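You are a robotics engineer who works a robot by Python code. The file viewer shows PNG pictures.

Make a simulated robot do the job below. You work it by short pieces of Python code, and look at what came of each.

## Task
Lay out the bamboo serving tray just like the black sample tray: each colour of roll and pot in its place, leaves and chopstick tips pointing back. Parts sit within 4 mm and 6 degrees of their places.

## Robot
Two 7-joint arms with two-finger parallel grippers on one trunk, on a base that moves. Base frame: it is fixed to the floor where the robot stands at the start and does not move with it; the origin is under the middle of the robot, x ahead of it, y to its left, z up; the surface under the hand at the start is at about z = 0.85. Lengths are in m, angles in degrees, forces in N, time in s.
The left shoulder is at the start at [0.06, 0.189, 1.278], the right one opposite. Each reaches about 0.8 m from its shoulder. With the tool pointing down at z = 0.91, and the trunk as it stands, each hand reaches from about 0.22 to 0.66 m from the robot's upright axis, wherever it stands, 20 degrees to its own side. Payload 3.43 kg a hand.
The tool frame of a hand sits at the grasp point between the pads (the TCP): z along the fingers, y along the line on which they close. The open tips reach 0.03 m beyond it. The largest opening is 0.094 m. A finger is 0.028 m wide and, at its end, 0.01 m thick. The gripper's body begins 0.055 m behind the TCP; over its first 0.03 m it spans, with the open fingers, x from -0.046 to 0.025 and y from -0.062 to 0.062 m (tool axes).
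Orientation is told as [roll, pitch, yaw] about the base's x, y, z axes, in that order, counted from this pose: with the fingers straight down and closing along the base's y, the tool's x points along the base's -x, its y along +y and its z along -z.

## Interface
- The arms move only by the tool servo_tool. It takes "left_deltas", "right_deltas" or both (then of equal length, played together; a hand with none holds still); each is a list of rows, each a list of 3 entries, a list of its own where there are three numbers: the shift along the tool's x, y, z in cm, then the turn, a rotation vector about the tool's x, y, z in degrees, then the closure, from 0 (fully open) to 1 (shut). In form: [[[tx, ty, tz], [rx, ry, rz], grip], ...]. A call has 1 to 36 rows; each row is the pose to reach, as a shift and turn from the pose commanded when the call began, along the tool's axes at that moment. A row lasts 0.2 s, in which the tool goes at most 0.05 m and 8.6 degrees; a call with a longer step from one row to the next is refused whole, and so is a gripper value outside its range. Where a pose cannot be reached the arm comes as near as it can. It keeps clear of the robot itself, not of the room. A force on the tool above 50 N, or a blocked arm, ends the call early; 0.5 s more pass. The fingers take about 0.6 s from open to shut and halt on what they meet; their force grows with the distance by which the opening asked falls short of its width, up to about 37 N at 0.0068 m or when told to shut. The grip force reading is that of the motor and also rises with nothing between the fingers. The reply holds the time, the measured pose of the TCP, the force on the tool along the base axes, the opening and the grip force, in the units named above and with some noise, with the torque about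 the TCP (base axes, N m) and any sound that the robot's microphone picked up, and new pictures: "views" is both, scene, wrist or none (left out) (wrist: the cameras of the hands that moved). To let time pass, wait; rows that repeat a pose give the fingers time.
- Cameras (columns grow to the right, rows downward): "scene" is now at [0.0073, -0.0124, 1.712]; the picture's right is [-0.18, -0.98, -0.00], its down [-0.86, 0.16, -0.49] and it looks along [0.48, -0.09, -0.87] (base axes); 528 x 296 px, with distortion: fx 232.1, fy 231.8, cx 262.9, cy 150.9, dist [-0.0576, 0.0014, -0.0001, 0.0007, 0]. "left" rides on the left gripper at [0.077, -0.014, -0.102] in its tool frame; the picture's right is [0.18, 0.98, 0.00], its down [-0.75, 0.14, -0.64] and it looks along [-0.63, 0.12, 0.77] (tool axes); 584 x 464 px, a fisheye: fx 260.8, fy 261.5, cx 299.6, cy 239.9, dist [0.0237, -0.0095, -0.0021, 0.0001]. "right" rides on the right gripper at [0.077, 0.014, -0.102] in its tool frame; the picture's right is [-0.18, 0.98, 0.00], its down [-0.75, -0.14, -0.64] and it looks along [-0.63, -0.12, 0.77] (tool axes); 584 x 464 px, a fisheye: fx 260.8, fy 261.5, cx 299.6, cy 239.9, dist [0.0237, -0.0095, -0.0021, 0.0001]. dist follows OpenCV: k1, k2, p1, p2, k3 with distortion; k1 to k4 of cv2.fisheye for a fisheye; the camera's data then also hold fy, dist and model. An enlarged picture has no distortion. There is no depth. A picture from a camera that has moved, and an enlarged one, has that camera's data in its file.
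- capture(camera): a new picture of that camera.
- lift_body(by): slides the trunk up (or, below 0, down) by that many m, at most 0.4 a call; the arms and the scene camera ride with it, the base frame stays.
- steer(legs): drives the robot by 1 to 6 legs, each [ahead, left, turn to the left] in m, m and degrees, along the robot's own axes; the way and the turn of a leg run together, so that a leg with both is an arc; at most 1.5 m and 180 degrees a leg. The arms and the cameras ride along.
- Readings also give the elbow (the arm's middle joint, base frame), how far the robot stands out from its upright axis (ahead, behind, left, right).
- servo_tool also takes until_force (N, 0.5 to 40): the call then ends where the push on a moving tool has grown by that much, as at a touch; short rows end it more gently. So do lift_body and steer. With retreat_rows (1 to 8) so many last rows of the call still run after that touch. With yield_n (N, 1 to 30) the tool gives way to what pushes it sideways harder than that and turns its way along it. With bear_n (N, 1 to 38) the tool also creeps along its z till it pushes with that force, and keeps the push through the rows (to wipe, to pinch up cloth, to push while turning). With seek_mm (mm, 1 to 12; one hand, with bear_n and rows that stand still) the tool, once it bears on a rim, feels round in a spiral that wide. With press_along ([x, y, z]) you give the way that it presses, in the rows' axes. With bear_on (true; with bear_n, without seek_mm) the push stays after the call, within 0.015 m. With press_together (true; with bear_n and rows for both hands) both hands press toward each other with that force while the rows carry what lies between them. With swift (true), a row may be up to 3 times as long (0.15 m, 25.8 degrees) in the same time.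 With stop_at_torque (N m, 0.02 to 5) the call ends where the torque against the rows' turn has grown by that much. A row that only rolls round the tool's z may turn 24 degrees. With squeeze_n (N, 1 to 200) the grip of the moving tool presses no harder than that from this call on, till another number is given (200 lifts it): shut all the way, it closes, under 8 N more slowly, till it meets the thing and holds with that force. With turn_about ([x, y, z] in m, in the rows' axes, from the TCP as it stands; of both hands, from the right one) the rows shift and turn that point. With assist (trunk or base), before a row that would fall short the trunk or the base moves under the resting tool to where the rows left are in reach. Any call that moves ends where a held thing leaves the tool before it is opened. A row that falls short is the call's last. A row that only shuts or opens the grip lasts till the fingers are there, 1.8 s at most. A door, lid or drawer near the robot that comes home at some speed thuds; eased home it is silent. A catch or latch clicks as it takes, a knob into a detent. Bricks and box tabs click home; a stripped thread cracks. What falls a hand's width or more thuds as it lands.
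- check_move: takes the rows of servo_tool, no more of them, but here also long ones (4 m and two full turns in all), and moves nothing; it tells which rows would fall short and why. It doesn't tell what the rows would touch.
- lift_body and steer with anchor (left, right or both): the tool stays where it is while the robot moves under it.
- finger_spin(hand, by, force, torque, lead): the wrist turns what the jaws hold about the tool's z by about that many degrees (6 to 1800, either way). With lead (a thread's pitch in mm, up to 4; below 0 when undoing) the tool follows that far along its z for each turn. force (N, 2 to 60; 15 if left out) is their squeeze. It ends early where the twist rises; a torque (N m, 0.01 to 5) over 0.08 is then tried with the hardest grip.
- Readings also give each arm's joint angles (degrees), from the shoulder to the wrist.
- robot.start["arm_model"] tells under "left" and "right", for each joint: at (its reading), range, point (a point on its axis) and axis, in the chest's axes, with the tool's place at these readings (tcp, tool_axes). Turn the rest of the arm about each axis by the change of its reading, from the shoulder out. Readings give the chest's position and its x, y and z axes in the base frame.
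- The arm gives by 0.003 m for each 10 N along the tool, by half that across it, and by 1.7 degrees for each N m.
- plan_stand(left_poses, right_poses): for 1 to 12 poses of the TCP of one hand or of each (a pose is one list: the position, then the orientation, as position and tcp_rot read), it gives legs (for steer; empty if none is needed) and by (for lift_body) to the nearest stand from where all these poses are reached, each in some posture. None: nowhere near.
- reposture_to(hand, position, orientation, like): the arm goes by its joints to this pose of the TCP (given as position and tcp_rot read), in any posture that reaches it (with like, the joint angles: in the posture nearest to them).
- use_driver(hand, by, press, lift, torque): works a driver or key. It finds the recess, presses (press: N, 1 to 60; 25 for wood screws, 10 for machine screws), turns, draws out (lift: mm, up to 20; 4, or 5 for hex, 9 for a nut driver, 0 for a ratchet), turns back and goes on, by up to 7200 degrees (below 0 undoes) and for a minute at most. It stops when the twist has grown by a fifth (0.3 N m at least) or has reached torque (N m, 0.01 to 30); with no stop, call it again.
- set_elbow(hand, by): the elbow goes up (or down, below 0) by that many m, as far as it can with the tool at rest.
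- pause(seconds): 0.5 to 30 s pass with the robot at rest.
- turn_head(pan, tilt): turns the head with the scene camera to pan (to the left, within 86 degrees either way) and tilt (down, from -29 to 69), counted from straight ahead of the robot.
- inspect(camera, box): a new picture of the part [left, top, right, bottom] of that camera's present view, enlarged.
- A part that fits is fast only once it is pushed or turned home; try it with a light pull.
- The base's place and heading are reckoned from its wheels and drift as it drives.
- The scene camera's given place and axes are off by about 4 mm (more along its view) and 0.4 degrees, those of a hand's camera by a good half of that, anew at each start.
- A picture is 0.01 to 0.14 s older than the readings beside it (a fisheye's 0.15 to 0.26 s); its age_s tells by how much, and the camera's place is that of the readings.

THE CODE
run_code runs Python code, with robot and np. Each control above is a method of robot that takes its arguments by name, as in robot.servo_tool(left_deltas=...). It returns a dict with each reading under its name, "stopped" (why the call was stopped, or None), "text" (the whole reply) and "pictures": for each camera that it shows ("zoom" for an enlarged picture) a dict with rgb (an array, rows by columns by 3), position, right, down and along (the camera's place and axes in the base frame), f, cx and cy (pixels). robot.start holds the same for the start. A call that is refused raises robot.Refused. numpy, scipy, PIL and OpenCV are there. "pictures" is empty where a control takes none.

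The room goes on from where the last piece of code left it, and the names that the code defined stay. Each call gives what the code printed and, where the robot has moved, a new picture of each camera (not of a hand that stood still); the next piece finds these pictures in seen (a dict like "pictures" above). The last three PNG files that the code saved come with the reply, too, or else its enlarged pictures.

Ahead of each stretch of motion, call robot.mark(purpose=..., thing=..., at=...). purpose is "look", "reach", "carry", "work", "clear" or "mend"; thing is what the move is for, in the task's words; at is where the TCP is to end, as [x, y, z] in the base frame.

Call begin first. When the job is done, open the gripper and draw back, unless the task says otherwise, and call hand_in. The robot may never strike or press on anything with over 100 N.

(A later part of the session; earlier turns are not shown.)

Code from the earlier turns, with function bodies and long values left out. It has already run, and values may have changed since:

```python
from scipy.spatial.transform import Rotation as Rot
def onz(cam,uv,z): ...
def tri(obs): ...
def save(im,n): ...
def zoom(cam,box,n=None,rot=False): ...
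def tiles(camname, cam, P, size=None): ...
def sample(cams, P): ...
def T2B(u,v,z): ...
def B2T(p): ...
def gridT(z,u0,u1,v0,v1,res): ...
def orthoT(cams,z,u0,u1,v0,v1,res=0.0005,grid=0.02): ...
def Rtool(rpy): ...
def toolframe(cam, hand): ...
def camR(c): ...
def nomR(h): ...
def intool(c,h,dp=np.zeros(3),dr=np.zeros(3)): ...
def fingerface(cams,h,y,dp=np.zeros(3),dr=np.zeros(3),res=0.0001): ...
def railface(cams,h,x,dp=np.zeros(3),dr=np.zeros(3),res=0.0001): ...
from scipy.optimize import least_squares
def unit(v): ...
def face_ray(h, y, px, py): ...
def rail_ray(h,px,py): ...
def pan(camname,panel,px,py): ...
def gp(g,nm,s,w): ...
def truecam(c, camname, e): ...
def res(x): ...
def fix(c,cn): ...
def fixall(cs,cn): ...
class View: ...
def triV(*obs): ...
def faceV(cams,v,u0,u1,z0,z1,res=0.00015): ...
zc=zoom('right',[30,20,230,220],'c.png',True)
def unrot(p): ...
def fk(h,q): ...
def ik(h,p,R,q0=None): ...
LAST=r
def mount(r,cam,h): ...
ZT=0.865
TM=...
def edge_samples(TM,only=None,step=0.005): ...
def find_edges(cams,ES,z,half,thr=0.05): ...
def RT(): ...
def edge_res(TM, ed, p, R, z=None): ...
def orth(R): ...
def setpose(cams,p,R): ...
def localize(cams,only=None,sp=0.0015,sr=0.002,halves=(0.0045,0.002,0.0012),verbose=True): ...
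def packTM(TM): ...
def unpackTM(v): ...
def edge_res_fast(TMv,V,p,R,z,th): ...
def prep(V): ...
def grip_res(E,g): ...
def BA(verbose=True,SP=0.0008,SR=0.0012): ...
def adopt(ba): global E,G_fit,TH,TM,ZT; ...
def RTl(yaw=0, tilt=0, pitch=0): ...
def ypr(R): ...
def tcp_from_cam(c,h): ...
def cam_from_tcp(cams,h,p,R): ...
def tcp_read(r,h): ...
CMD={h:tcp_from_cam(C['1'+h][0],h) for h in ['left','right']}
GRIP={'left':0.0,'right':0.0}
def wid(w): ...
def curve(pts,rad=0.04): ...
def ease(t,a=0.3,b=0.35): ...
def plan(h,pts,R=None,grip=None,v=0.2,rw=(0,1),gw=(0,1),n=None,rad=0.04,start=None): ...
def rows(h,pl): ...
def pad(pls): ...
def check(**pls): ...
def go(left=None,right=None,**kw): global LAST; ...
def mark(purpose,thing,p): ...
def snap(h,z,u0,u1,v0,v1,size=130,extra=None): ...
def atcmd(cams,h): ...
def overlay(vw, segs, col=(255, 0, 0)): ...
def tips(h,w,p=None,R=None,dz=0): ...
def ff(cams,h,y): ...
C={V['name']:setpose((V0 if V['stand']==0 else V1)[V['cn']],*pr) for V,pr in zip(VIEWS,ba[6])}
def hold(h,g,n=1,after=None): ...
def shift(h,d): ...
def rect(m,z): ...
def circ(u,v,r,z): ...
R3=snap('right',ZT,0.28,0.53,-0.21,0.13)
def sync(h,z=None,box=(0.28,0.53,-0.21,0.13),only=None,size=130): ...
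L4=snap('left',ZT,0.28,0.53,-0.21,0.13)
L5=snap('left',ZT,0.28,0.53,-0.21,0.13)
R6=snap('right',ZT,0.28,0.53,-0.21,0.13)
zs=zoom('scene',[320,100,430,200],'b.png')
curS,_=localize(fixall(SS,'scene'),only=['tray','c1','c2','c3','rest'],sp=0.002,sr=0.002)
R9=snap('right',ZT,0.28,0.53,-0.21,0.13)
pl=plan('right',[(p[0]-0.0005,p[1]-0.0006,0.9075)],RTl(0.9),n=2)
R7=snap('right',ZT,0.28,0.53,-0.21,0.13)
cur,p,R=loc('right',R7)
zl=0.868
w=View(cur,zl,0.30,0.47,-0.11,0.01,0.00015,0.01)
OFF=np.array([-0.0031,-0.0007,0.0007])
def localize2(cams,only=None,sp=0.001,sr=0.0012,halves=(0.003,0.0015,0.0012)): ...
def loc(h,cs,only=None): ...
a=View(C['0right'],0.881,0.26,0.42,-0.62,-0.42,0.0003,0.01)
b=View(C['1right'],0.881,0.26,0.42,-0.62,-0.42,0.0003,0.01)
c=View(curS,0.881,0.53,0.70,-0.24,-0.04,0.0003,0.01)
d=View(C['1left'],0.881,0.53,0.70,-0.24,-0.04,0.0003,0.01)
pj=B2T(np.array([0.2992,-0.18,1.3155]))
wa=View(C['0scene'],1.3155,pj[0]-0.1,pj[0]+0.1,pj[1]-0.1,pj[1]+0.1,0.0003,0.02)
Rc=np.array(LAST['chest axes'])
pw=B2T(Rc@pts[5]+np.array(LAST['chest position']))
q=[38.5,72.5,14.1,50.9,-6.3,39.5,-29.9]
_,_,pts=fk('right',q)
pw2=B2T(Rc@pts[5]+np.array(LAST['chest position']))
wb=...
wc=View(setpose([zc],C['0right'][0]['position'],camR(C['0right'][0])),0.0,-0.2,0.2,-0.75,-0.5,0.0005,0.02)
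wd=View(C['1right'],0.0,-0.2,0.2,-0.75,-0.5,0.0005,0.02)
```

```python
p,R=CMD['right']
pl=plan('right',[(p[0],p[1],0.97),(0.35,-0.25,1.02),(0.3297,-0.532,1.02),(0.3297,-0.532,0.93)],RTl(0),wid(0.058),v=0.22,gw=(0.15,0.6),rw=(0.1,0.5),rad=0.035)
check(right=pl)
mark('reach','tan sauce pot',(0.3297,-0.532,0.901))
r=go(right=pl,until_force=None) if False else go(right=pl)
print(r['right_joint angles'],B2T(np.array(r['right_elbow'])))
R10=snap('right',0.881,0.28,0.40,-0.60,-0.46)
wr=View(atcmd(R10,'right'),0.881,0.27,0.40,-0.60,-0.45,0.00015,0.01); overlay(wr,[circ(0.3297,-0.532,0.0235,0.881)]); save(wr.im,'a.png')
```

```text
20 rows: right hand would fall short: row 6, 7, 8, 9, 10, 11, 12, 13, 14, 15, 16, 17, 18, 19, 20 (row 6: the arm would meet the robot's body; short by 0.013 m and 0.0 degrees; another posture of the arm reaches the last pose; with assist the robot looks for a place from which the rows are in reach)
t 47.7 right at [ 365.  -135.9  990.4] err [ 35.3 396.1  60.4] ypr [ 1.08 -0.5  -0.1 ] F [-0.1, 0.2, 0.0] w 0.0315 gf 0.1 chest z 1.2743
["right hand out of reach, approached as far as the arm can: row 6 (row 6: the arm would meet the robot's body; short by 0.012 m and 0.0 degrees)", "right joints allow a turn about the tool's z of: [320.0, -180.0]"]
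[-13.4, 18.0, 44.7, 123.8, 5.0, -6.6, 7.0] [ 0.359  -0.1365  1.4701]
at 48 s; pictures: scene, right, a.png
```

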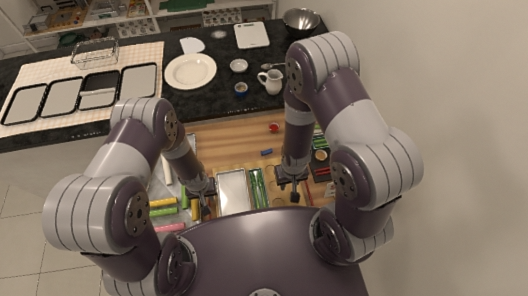

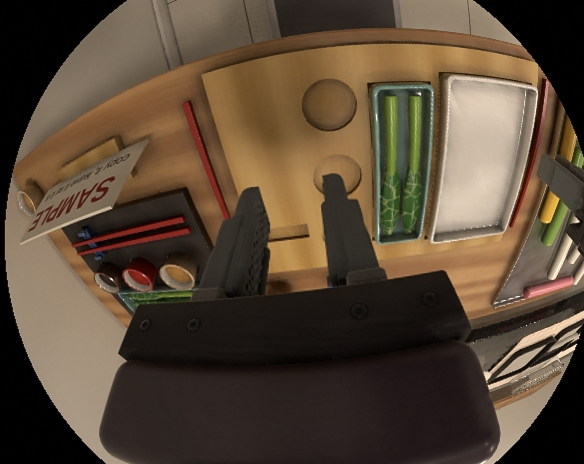

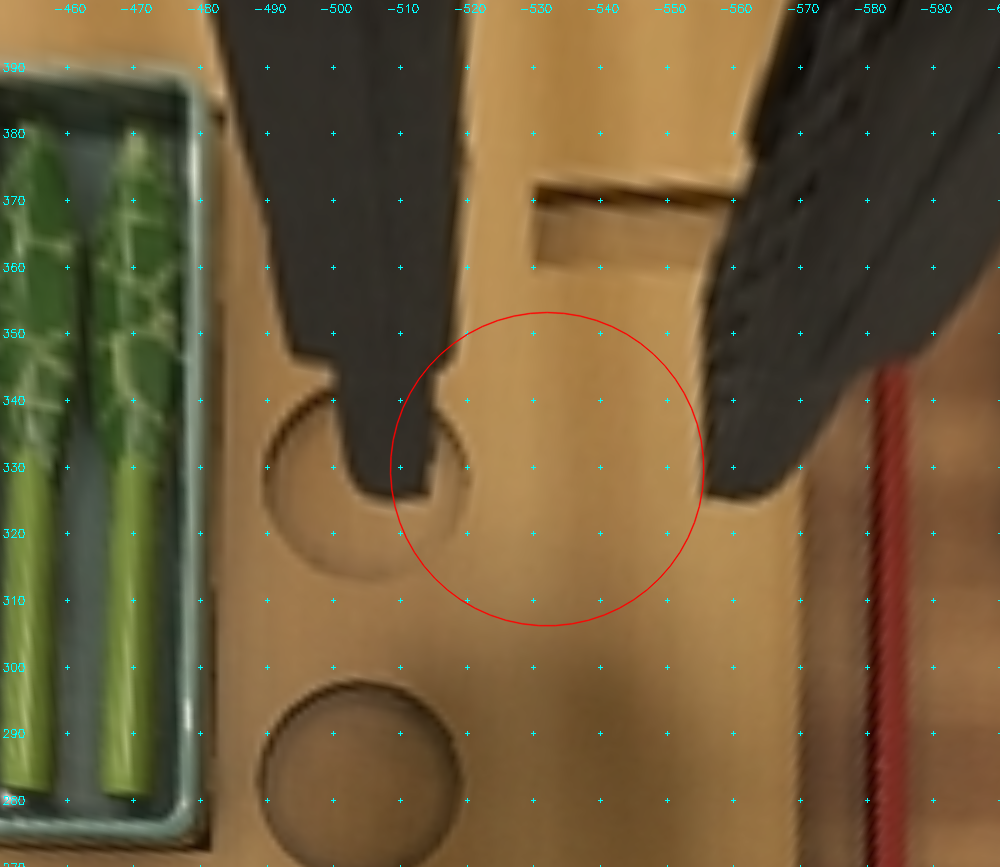

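```python
_go=go
def ok(**pls):
    pls=pad({h:p for h,p in pls.items() if p}); t=robot.check_move(**{h+'_deltas':rows(h,p) for h,p in pls.items()})['text']
    return t.startswith('every row is in reach'),t
def go(left=None,right=None,nocheck=False,**kw):
    if not nocheck:
        good,t=ok(left=left,right=right)
        if not good: raise RuntimeError(t)
    r=_go(left=left,right=right,**kw)
    if 'out of reach' in r['text']:
        for h,p in (('left',left),('right',right)):
            if p: CMD[h]=tcp_read(r,h); CMD[h]=(CMD[h][0]+OFF,CMD[h][1]); GRIP[h]=wid(r[h+'_gripper_width'])
        raise RuntimeError('fell short')
    return r
CMD['right']=tcp_read(LAST,'right'); GRIP['right']=wid(LAST['right_gripper_width'])
RA=snap('right',ZT,0.28,0.53,-0.21,0.13); cur,p,R=loc('right',RA); CMD['right']=(p,R)
w=View(cur,0.8765,0.29,0.51,-0.09,0.13,0.0002,0.01); overlay(w,[rect([0.3182,0.4868,-0.0675,-0.0135],0.8765),rect([0.3092,0.4958,-0.0013,0.1134],0.8765)]); save(w.im,'a.png')
pl=plan('right',[(0.40,-0.27,1.02),(0.3297,-0.532,1.02),(0.3297,-0.532,0.93)],RTl(0),wid(0.058),v=0.22,gw=(0.0,0.5),rw=(0.1,0.5),rad=0.035)
print(ok(right=pl))
# the way back with the pot, tested from here as a long path
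def test(h,pl):
    out=[pl[i] for i in np.unique(np.linspace(0,len(pl)-1,min(36,len(pl))).astype(int))]
    print(ok(**{h:out}))
back=plan('right',[(0.3297,-0.532,1.025),(0.40,-0.25,1.025),(0.36,-0.14,0.94),(0.3328,-0.1033,0.935),(0.3328,-0.1033,0.905)],start=pl[-1],v=0.24,rad=0.035)
test('right',pl+back)
```

```text
loc n 257 med|e| 0.05 dp [1.9 2.1 0.8] dr [ 0.02 -0.06 -0.05] | right true tcp [ 364.2 -135.6  992. ] [ 1.   -0.56 -0.26] true-cmd [-0.8  0.3  1.6]
(True, 'every row is in reach')
(True, 'every row is in reach')
at 48 s; pictures: scene, a.png
```

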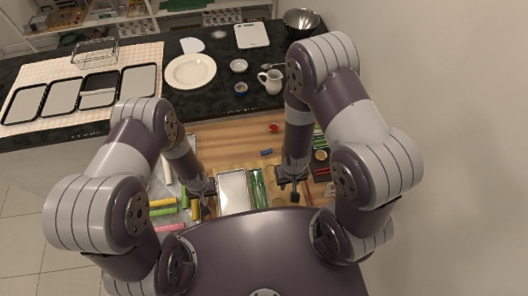

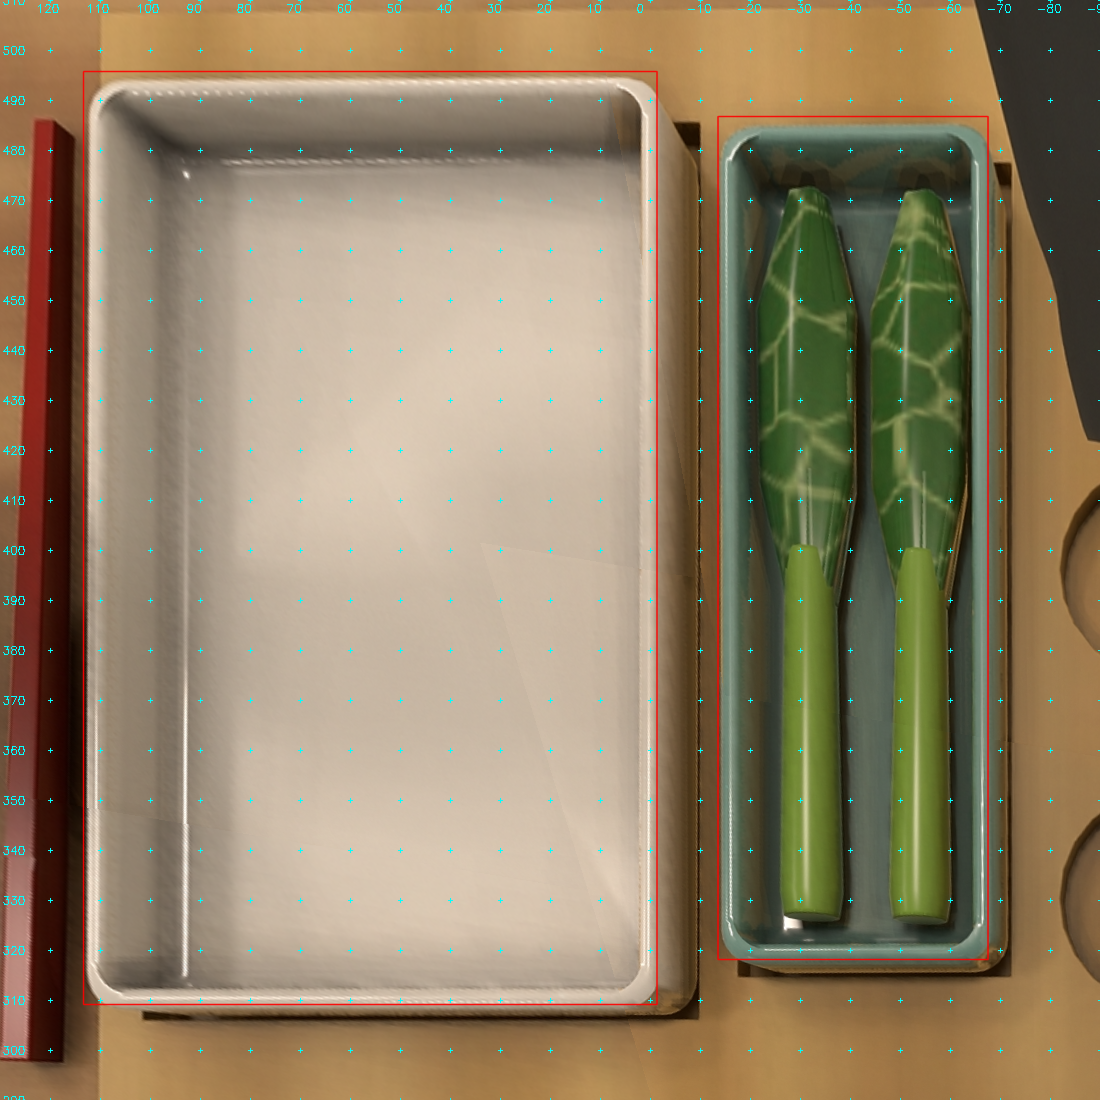

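```python
mark('reach','tan sauce pot',(0.3297,-0.532,0.901))
r=go(right=pl)
print(r['right_joint angles'],B2T(np.array(r['right_elbow'])))
R10=snap('right',0.881,0.28,0.40,-0.60,-0.46)
wr=View(atcmd(R10,'right'),0.881,0.27,0.40,-0.60,-0.45,0.00015,0.01); overlay(wr,[circ(0.3297,-0.532,0.0235,0.881)]); save(wr.im,'a.png')
```

```text
t 51.9 right at [ 330.9 -531.3  928.5] err [ 1.2  0.7 -1.5] ypr [-0.11  0.1   0.2 ] F [0.5, 0.2, -0.2] w 0.0582 gf 0.0 chest z 1.2749
["right joints allow a turn about the tool's z of: [230.0, -100.0]"]
[63.5, 49.3, 26.0, 89.3, -0.5, 15.5, -63.2] [ 0.2837 -0.4366  1.3871]
at 52 s; pictures: scene, right, a.png
```

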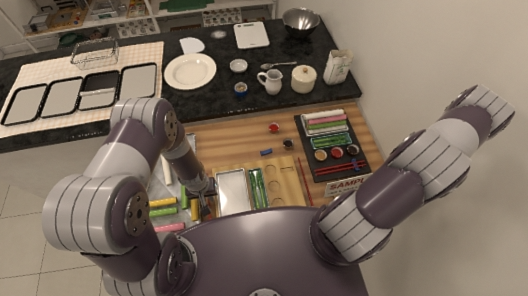

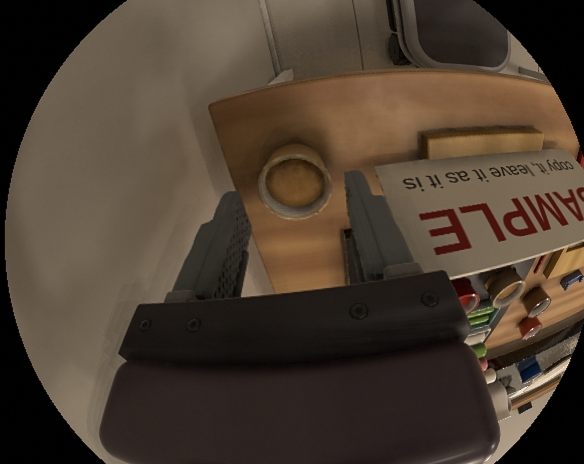

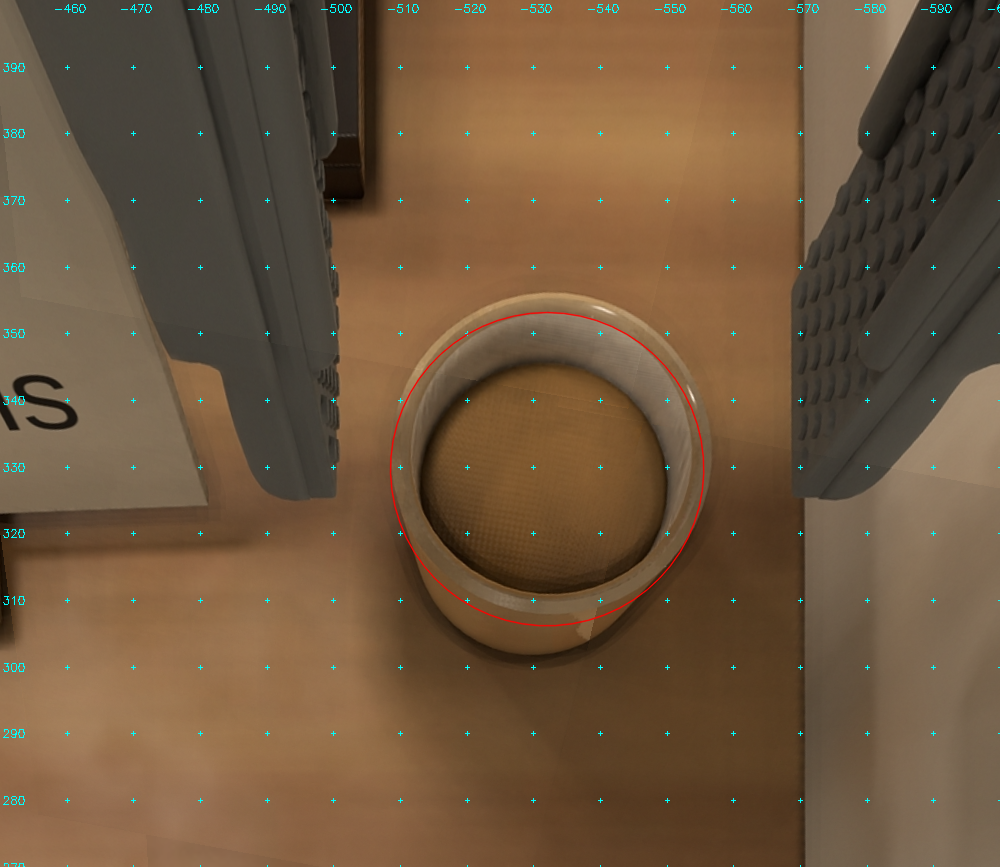

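```python
pl=plan('right',[(0.331,-0.5324,0.902)],RTl(0),wid(0.056),v=0.05)
pl+=hold('right',1.0,2,pl)
r=go(right=pl,squeeze_n=15,views='none'); print(r.get('right_mean force'))
assert not r['stopped'] and 0.040<r['right_gripper_width']<0.050
c1=TM['c1']
mark('carry','tan sauce pot',(c1[0],c1[1],0.909))
pl=plan('right',[(0.331,-0.5324,1.025),(0.40,-0.25,1.025),(0.365,-0.14,0.945),(c1[0],c1[1],0.94),(c1[0],c1[1],0.923)],RTl(0),v=0.15,rad=0.04)
print(len(pl)); r=go(right=pl)
def potview(c,zoff=0.0205):
    cs=snap('right',ZT,0.28,0.53,-0.21,0.02); cur,p,R=loc('right',cs); CMD['right']=(p,R); zr=p[2]-zoff
    w=View(cur,zr,c[0]-0.05,c[0]+0.05,c[1]-0.055,c[1]+0.055,0.00012,0.01); overlay(w,[circ(c[0],c[1],0.0236,zr)]); overlay(w,[circ(c[0],c[1],c[2],ZT)],(255,255,0)); save(w.im,'a.png'); return w
w=potview(c1)
```

```text
t 54.3 right at [ 331.4 -532.4  902.4] err [0.4 0.  0.4] ypr [-0.11  0.3   0.  ] F [-0.1, 0.4, 0.3] w 0.0468 gf 13.2 chest z 1.2749
["right joints allow a turn about the tool's z of: [230.0, -100.0]"]
[-0.24, -0.26, 0.55]
28
t 61.1 right at [ 334.9 -103.3  922.3] err [ 2.1 -0.  -0.7] ypr [-0.21  0.    0.2 ] F [-0.3, 0.7, -0.2] w 0.0468 gf 13.4 chest z 1.2759
["right joints allow a turn about the tool's z of: [140.0, -190.0]"]
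loc n 142 med|e| 0.06 dp [-0.6 -0.1  0.7] dr [ 0.04 -0.04 -0.01] | right true tcp [ 332.6 -103.4  923.8] [-0.21 -0.01  0.11] true-cmd [-0.2 -0.1  0.8]
at 61 s; pictures: scene, right, a.png
```

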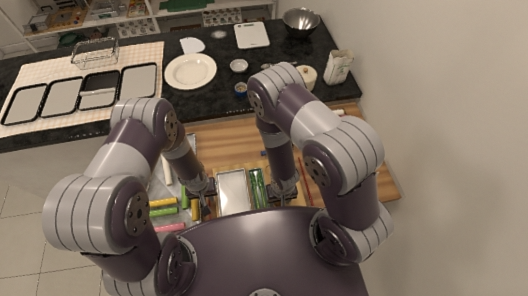

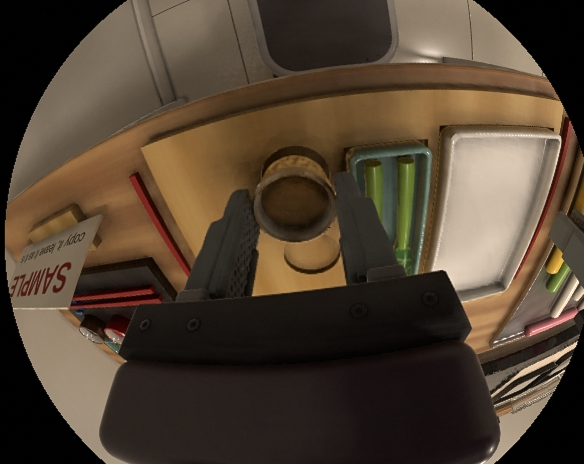

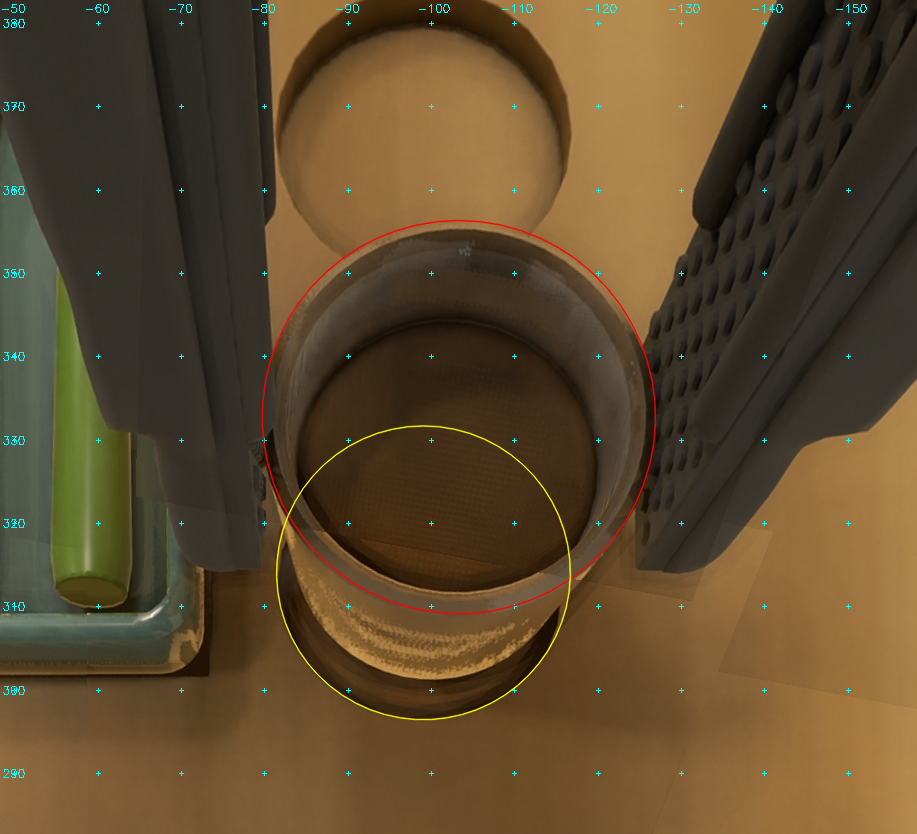

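```python
p,R=CMD['right']
pl=plan('right',[(p[0]+0.0004,p[1],0.9075)],RTl(-0.1),v=0.022)
r=go(right=pl,until_force=2.5,views='none')
z=tcp_read(r,'right')[0][2]; assert z<0.9125,z
p=np.array([p[0]+0.0004,p[1],z+0.0007 if r['stopped'] else 0.9075]); CMD['right']=(p,CMD['right'][1])
mark('clear','tan sauce pot',(p[0],p[1],0.945))
r=go(right=hold('right',wid(0.056),2),views='none')
mark('reach','red sauce pot',(0.6655,-0.157,0.901))
pl=plan('right',[(p[0],p[1],0.945),(0.6655,-0.157,0.955),(0.6655,-0.157,0.928)],RTl(0),wid(0.060),v=0.22,rad=0.025)
r=go(right=pl)
def potpick(c):
    cs=snap('right',0.881,c[0]-0.04,c[0]+0.04,c[1]-0.04,c[1]+0.04)
    w=View(atcmd(cs,'right'),0.881,c[0]-0.05,c[0]+0.05,c[1]-0.055,c[1]+0.055,0.00012,0.01); overlay(w,[circ(c[0],c[1],0.0234,0.881)]); save(w.im,'a.png')
potpick((0.6655,-0.157))
```

```text
t 62.8 right at [ 334.6 -103.2  909.8] err [1.6 0.2 2.3] ypr [-0.21  0.    0.3 ] F [-0.1, -0.1, 0.0] w 0.0468 gf 13.7 chest z 1.2758
STOPPED stopped in row 6 (right hand): the force on the tool changed by as much as was asked; the commanded pose now lies on the row's line, as far along as the tool got
["right joints allow a turn about the tool's z of: [140.0, -190.0]", "stopped in row 6 (right hand): the force on the tool changed by as much as was asked; the commanded pose now lies on the row's line, as far along as the tool got"]
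t 63.5 right at [ 336.1 -104.   909.1] err [ 3.2 -0.7 -1.4] ypr [-0.21  0.    0.3 ] F [-0.3, -0.3, 0.1] w 0.056 gf 0.1 chest z 1.2759
["right joints allow a turn about the tool's z of: [140.0, -190.0]"]
t 66.6 right at [ 668.1 -157.   925.8] err [ 2.6 -0.  -2.2] ypr [-0.11  0.2  -0.1 ] F [-0.1, 0.8, 0.1] w 0.0593 gf 0.0 chest z 1.2758
["right joints allow a turn about the tool's z of: [170.0, -170.0]"]
at 67 s; pictures: scene, right, a.png
```

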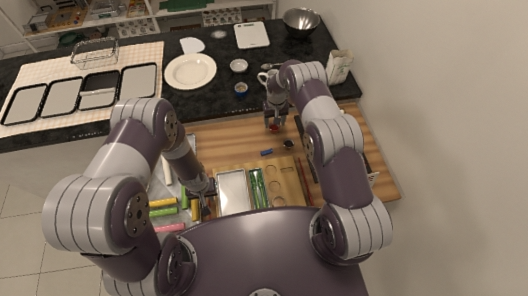

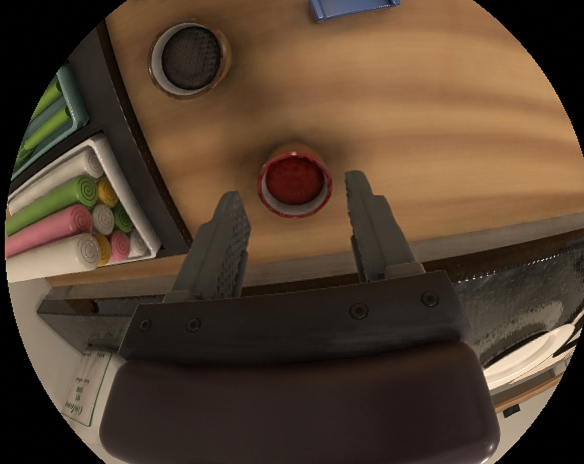

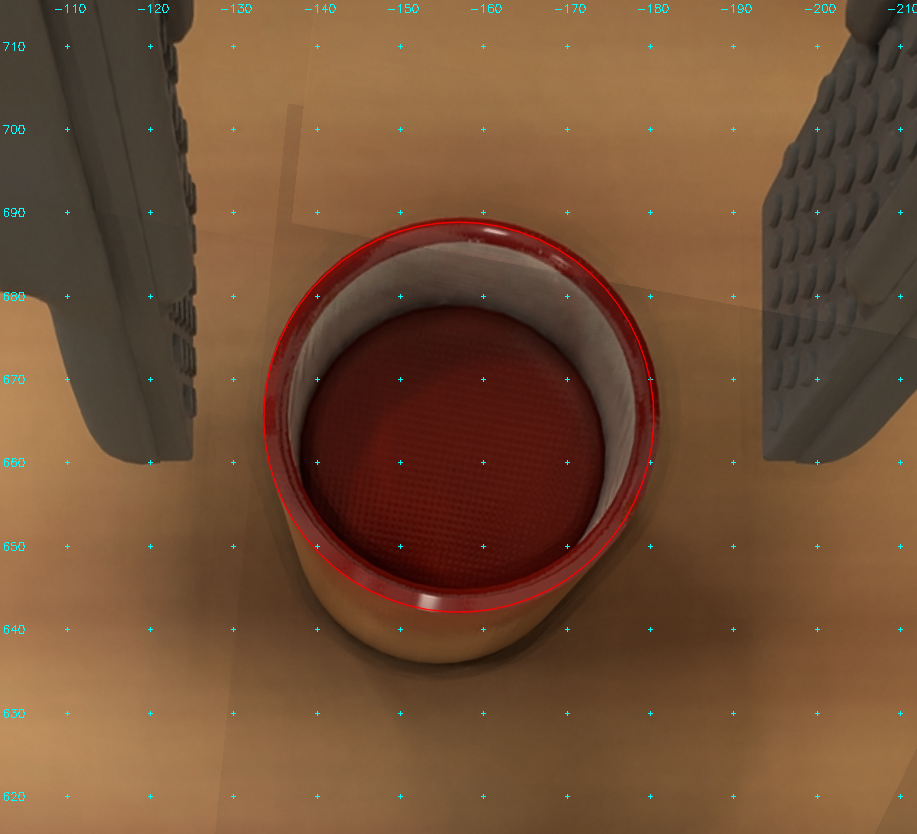

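```python
pl=plan('right',[(0.6655,-0.1572,0.902)],RTl(0),wid(0.056),v=0.05)
pl+=hold('right',1.0,2,pl)
r=go(right=pl,squeeze_n=15,views='none'); print(r.get('right_mean force'))
assert not r['stopped'] and 0.040<r['right_gripper_width']<0.050
c2=TM['c2']
mark('carry','red sauce pot',(c2[0],c2[1],0.909))
pl=plan('right',[(0.6655,-0.1572,0.95),(c2[0],c2[1],0.95),(c2[0],c2[1],0.923)],RTl(0),v=0.15,rad=0.03)
r=go(right=pl)
w=potview(c2)
```

```text
t 68.8 right at [ 668.8 -158.7  899.3] err [ 3.3 -1.5 -2.7] ypr [-0.11  0.2   0.1 ] F [0.2, -0.3, 0.4] w 0.0465 gf 13.7 chest z 1.2758
["right joints allow a turn about the tool's z of: [170.0, -170.0]"]
[0.09, -0.31, 0.29]
t 72.3 right at [ 404.6 -104.4  921.4] err [ 2.1 -1.1 -1.6] ypr [-0.11  0.3   0.1 ] F [-0.4, 0.5, -1.4] w 0.0465 gf 13.1 chest z 1.2754
["right joints allow a turn about the tool's z of: [310.0, -350.0]"]
loc n 198 med|e| 0.08 dp [0. 1. 3.] dr [-0.01  0.01 -0.05] | right true tcp [ 403.1 -103.8  924.1] [-0.16  0.28  0.04] true-cmd [ 0.6 -0.5  1.1]
at 72 s; pictures: scene, right, a.png
```

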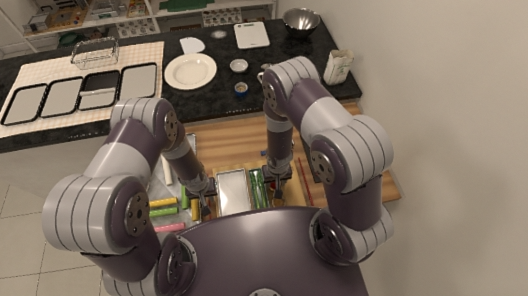

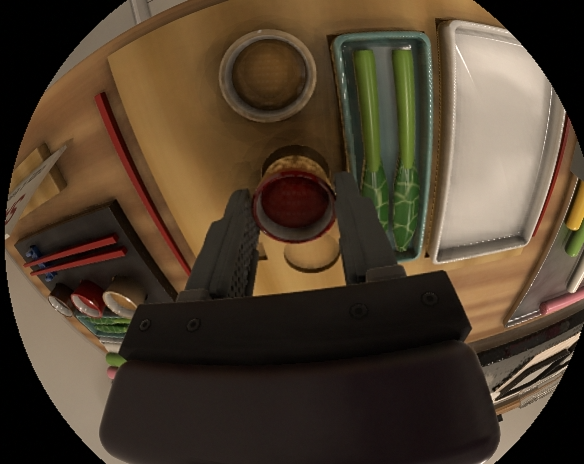

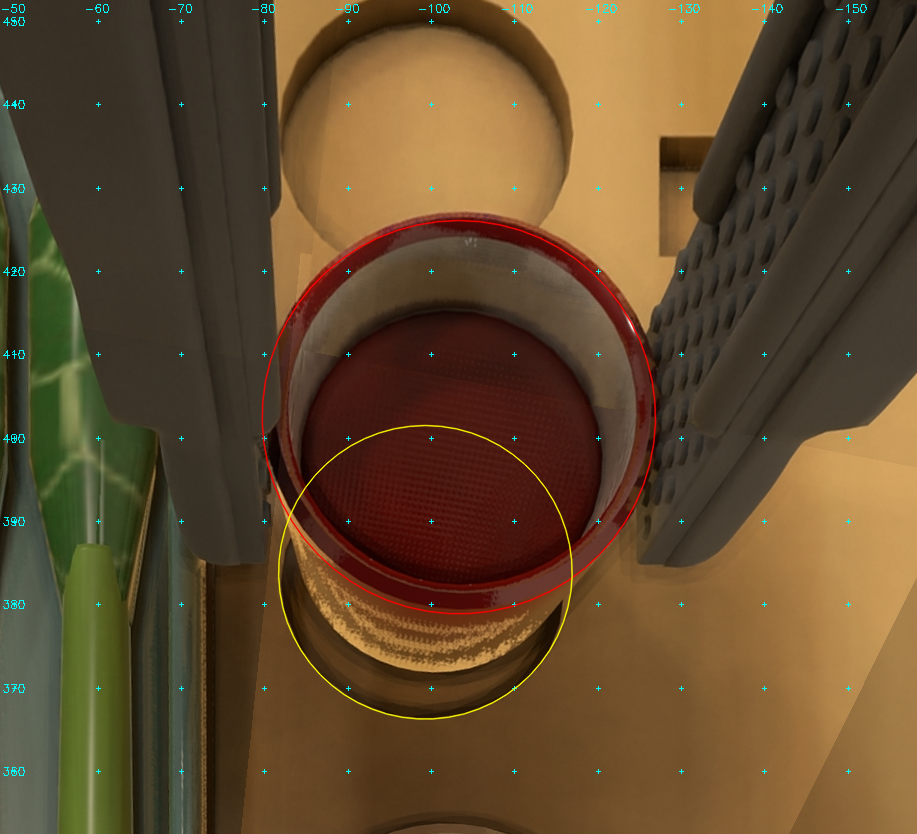

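```python
def setpot(du,dv,name):
    p,R=CMD['right']
    pl=plan('right',[(p[0]+du,p[1]+dv,0.9075)],RTl(-0.1),v=0.022)
    r=go(right=pl,until_force=2.5,views='none')
    z=tcp_read(r,'right')[0][2]; assert z<0.9125,z
    p=np.array([p[0]+du,p[1]+dv,z+0.001 if r['stopped'] else 0.9075]); CMD['right']=(p,CMD['right'][1])
    mark('clear',name,(p[0],p[1],0.945))
    r=go(right=hold('right',wid(0.056),2),views='none'); return p
p=setpot(-0.0005,0.0005,'red sauce pot')
mark('reach','brown sauce pot',(0.5725,-0.1992,0.901))
pl=plan('right',[(p[0],p[1],0.945),(0.5725,-0.1992,0.95),(0.5725,-0.1992,0.928)],RTl(0),wid(0.060),v=0.2,rad=0.025)
r=go(right=pl)
potpick((0.5725,-0.1992))
```

```text
t 74.0 right at [ 403.9 -102.2  909.5] err [1.3 1.1 2. ] ypr [-0.11  0.2   0.1 ] F [0.8, -0.2, -0.7] w 0.0465 gf 13.4 chest z 1.2753
STOPPED stopped in row 6 (right hand): the force on the tool changed by as much as was asked; the commanded pose now lies on the row's line, as far along as the tool got
["right joints allow a turn about the tool's z of: [310.0, -350.0]", "stopped in row 6 (right hand): the force on the tool changed by as much as was asked; the commanded pose now lies on the row's line, as far along as the tool got"]
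t 74.8 right at [ 406.1 -102.4  908. ] err [ 3.5  1.  -2.5] ypr [-0.21 -0.1   0.3 ] F [1.0, 0.2, -0.1] w 0.0557 gf 0.1 chest z 1.2754
["right joints allow a turn about the tool's z of: [310.0, -350.0]"]
t 77.2 right at [ 575.3 -199.6  925.9] err [ 2.8 -0.4 -2.1] ypr [-0.01  0.   -0.1 ] F [-0.5, 0.0, -0.1] w 0.0598 gf 0.1 chest z 1.2754
["right joints allow a turn about the tool's z of: [170.0, -170.0]"]
at 77 s; pictures: scene, right, a.png
```

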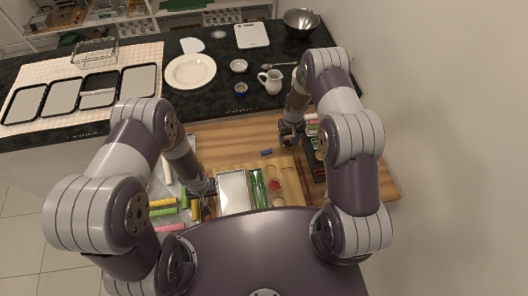

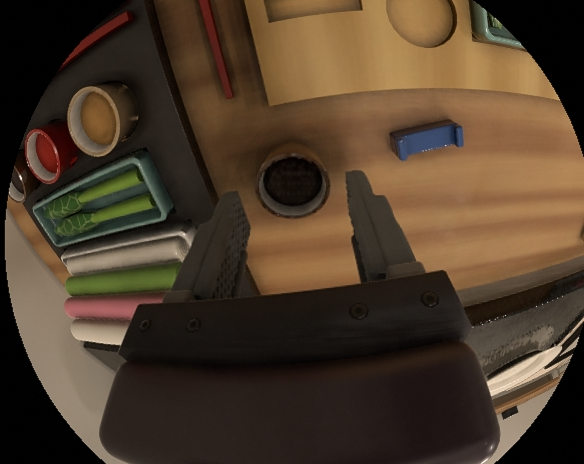

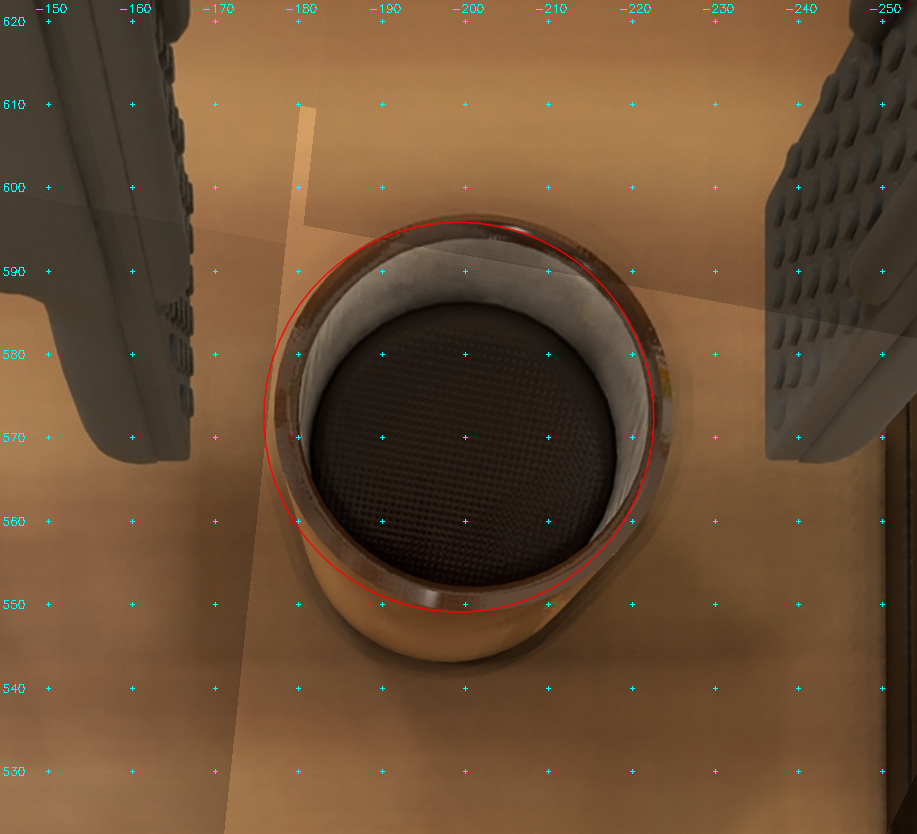

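```python
pl=plan('right',[(0.5727,-0.2008,0.9025)],RTl(0),wid(0.056),v=0.05)
pl+=hold('right',1.0,2,pl)
r=go(right=pl,squeeze_n=15,views='none'); print(r.get('right_mean force'))
assert not r['stopped'] and 0.040<r['right_gripper_width']<0.050
c3=TM['c3']
mark('carry','brown sauce pot',(c3[0],c3[1],0.909))
pl=plan('right',[(0.5727,-0.2008,0.942),(c3[0],c3[1],0.942),(c3[0],c3[1],0.923)],RTl(0),v=0.13,rad=0.025)
r=go(right=pl)
w=potview(c3)
```

```text
t 79.5 right at [ 573.7 -200.4  900.5] err [ 1.   0.4 -2. ] ypr [-0.01  0.   -0.1 ] F [-0.3, 0.2, -0.4] w 0.0461 gf 14.0 chest z 1.2755
["right joints allow a turn about the tool's z of: [170.0, -170.0]"]
[0.0, -0.18, -0.17]
t 82.0 right at [ 473.6 -103.4  922.5] err [ 1.3 -0.1 -0.5] ypr [-0.01  0.   -0.1 ] F [-0.4, -1.3, 0.2] w 0.0461 gf 14.5 chest z 1.2755
["right joints allow a turn about the tool's z of: [320.0, -350.0]"]
loc n 170 med|e| 0.04 dp [-0.2 -0.5  0.7] dr [-0.04  0.01  0.01] | right true tcp [ 470.1 -103.   923.4] [ 0.01 -0.   -0.12] true-cmd [-2.2  0.3  0.4]
at 82 s; pictures: scene, right, a.png
```

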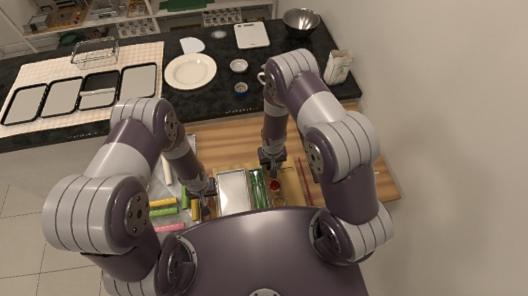

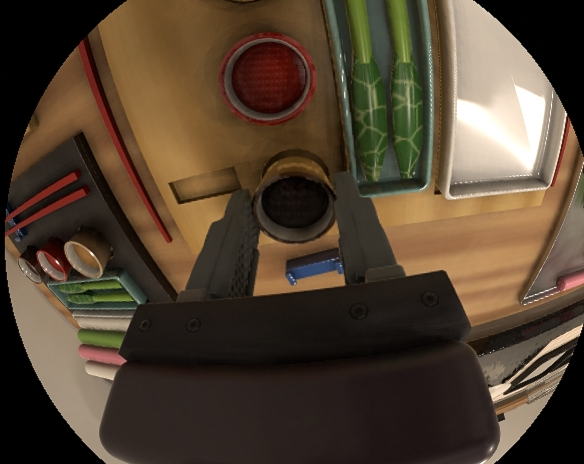

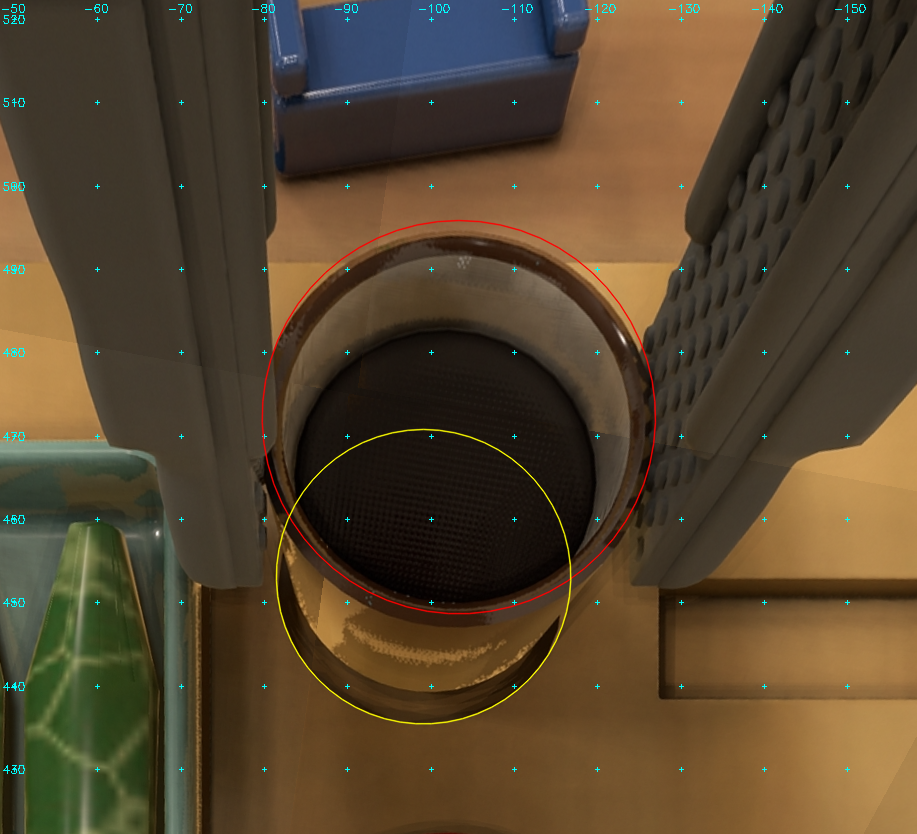

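```python
p,R=CMD['right']
pl=plan('right',[(p[0]+0.0016,p[1]-0.0003,0.919),(p[0]+0.0016,p[1]-0.0003,0.9075)],RTl(0),v=0.022)
r=go(right=pl,until_force=2.5,views='none')
z=tcp_read(r,'right')[0][2]; assert z<0.9125,z
p=np.array([p[0]+0.0016,p[1]-0.0003,z+0.001 if r['stopped'] else 0.9075]); CMD['right']=(p,CMD['right'][1])
mark('clear','brown sauce pot',(p[0],p[1],0.945))
r=go(right=hold('right',wid(0.056),2),views='none')
mark('reach','chopstick rest',(0.559,-0.1025,0.8885))
pl=plan('right',[(p[0],p[1],0.948),(0.559,-0.1025,0.948),(0.559,-0.1025,0.915)],RTl(-81.6),wid(0.026),v=0.2,rad=0.025,rw=(0.1,1),gw=(0.25,0.9))
print(len(pl)); r=go(right=pl)
cs=snap('right',0.866,0.52,0.60,-0.15,-0.06)
w=View(atcmd(cs,'right'),0.8655,0.51,0.61,-0.155,-0.045,0.00012,0.01); overlay(w,tips('right',0.026,dz=0.8655-0.885)); save(w.im,'a.png')
```

```text
t 83.7 right at [ 475.4 -103.7  908. ] err [ 3.7 -0.3  0.5] ypr [-0.01  0.    0.  ] F [-0.2, -0.8, -0.5] w 0.0461 gf 14.3 chest z 1.2755
STOPPED stopped in row 6 (right hand): the force on the tool changed by as much as was asked; the commanded pose now lies on the row's line, as far along as the tool got
["right joints allow a turn about the tool's z of: [320.0, -350.0]", "stopped in row 6 (right hand): the force on the tool changed by as much as was asked; the commanded pose now lies on the row's line, as far along as the tool got"]
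t 84.4 right at [ 476.1 -103.2  908.2] err [ 4.4  0.1 -0.8] ypr [-0.01  0.    0.  ] F [-0.4, 0.9, 0.2] w 0.0563 gf 0.2 chest z 1.2755
["right joints allow a turn about the tool's z of: [320.0, -350.0]"]
14
t 87.6 right at [ 562.6 -102.4  914. ] err [ 3.6  0.1 -1. ] ypr [-81.51  -0.1   -0.4 ] F [-0.2, 0.8, -0.7] w 0.0262 gf 0.1 chest z 1.2755
["right joints allow a turn about the tool's z of: [80.0, -260.0]"]
at 88 s; pictures: scene, right, a.png
```

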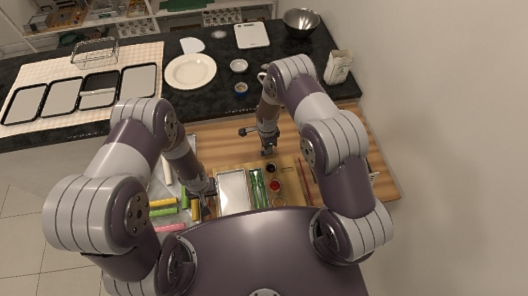

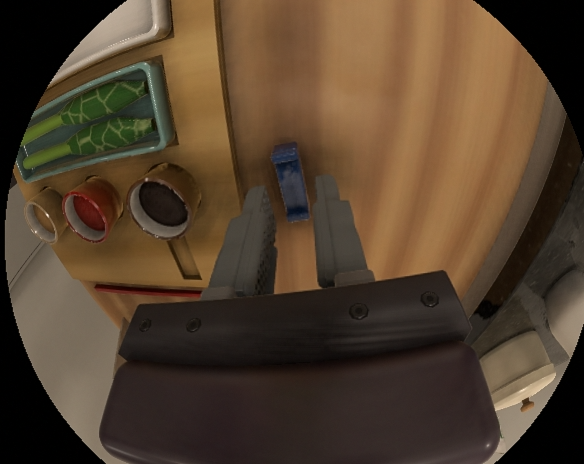

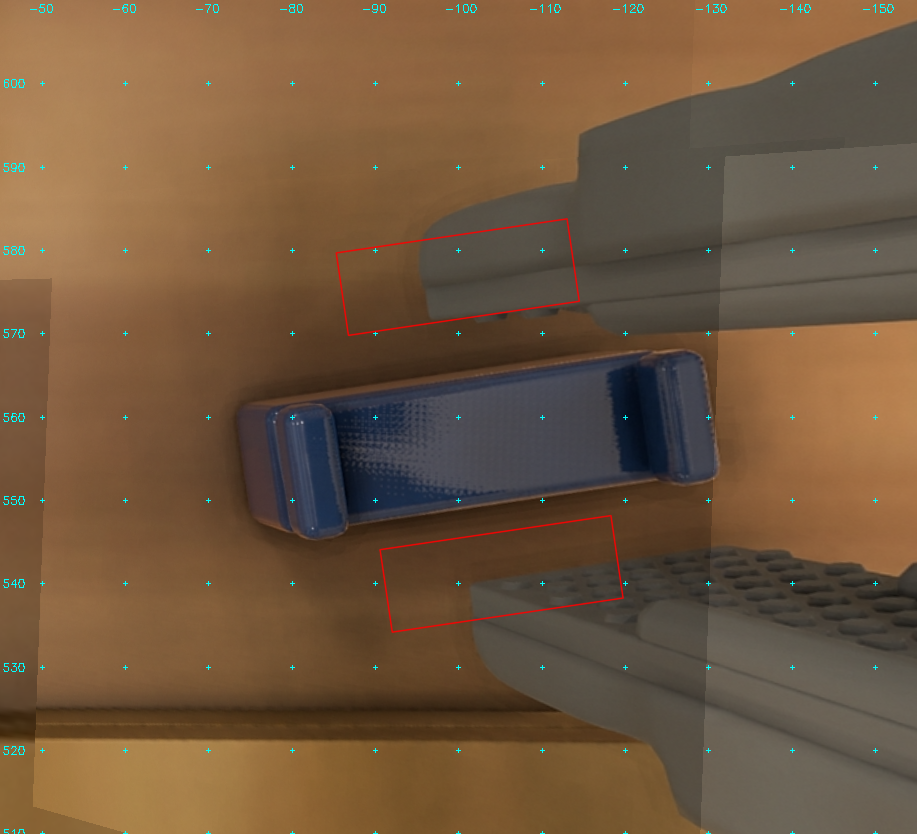

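```python
pl=plan('right',[(0.5572,-0.1034,0.903),(0.5572,-0.1034,0.8888)],RTl(-82.0),wid(0.022),v=0.05)
pl+=hold('right',1.0,2,pl)
r=go(right=pl,squeeze_n=15,views='none'); print(r.get('right_mean force'))
assert not r['stopped'] and 0.012<r['right_gripper_width']<0.018
m=TM['rest']; cr=((m[0]+m[1])/2,(m[2]+m[3])/2)
mark('carry','chopstick rest',(cr[0],cr[1],0.8965))
pl=plan('right',[(0.5572,-0.1034,0.94),(cr[0],cr[1],0.94),(cr[0],cr[1],0.909)],RTl(-90),v=0.13,rad=0.025,rw=(0.15,0.8))
r=go(right=pl)
cs=snap('right',ZT,0.28,0.53,-0.21,0.13); cur,p,R=loc('right',cs); CMD['right']=(p,R); zr=p[2]-0.023
w=View(cur,zr,0.42,0.51,-0.22,-0.11,0.00012,0.01); overlay(w,[rect(m,zr)]); overlay(w,[rect(m,ZT)],(255,255,0)); save(w.im,'a.png')
```

```text
t 89.9 right at [ 562.9 -103.4  887.5] err [ 5.7 -0.  -1.3] ypr [-81.91  -0.3    0.  ] F [-0.5, 0.3, 0.1] w 0.0153 gf 13.4 chest z 1.2755
["right joints allow a turn about the tool's z of: [80.0, -260.0]"]
[0.61, -0.07, 0.32]
t 92.3 right at [ 467.3 -167.6  906.4] err [ 5.  -0.5 -2.6] ypr [-89.71   0.     0.  ] F [0.1, 0.5, -0.6] w 0.0153 gf 13.2 chest z 1.2755
["right joints allow a turn about the tool's z of: [240.0, -360.0]"]
loc n 132 med|e| 0.11 dp [-0.1  0.1  2.3] dr [-0.01  0.02 -0.  ] | right true tcp [ 464.  -168.   908.7] [-89.64   0.07  -0.06] true-cmd [ 1.7 -0.9 -0.3]
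at 92 s; pictures: scene, right, a.png
```

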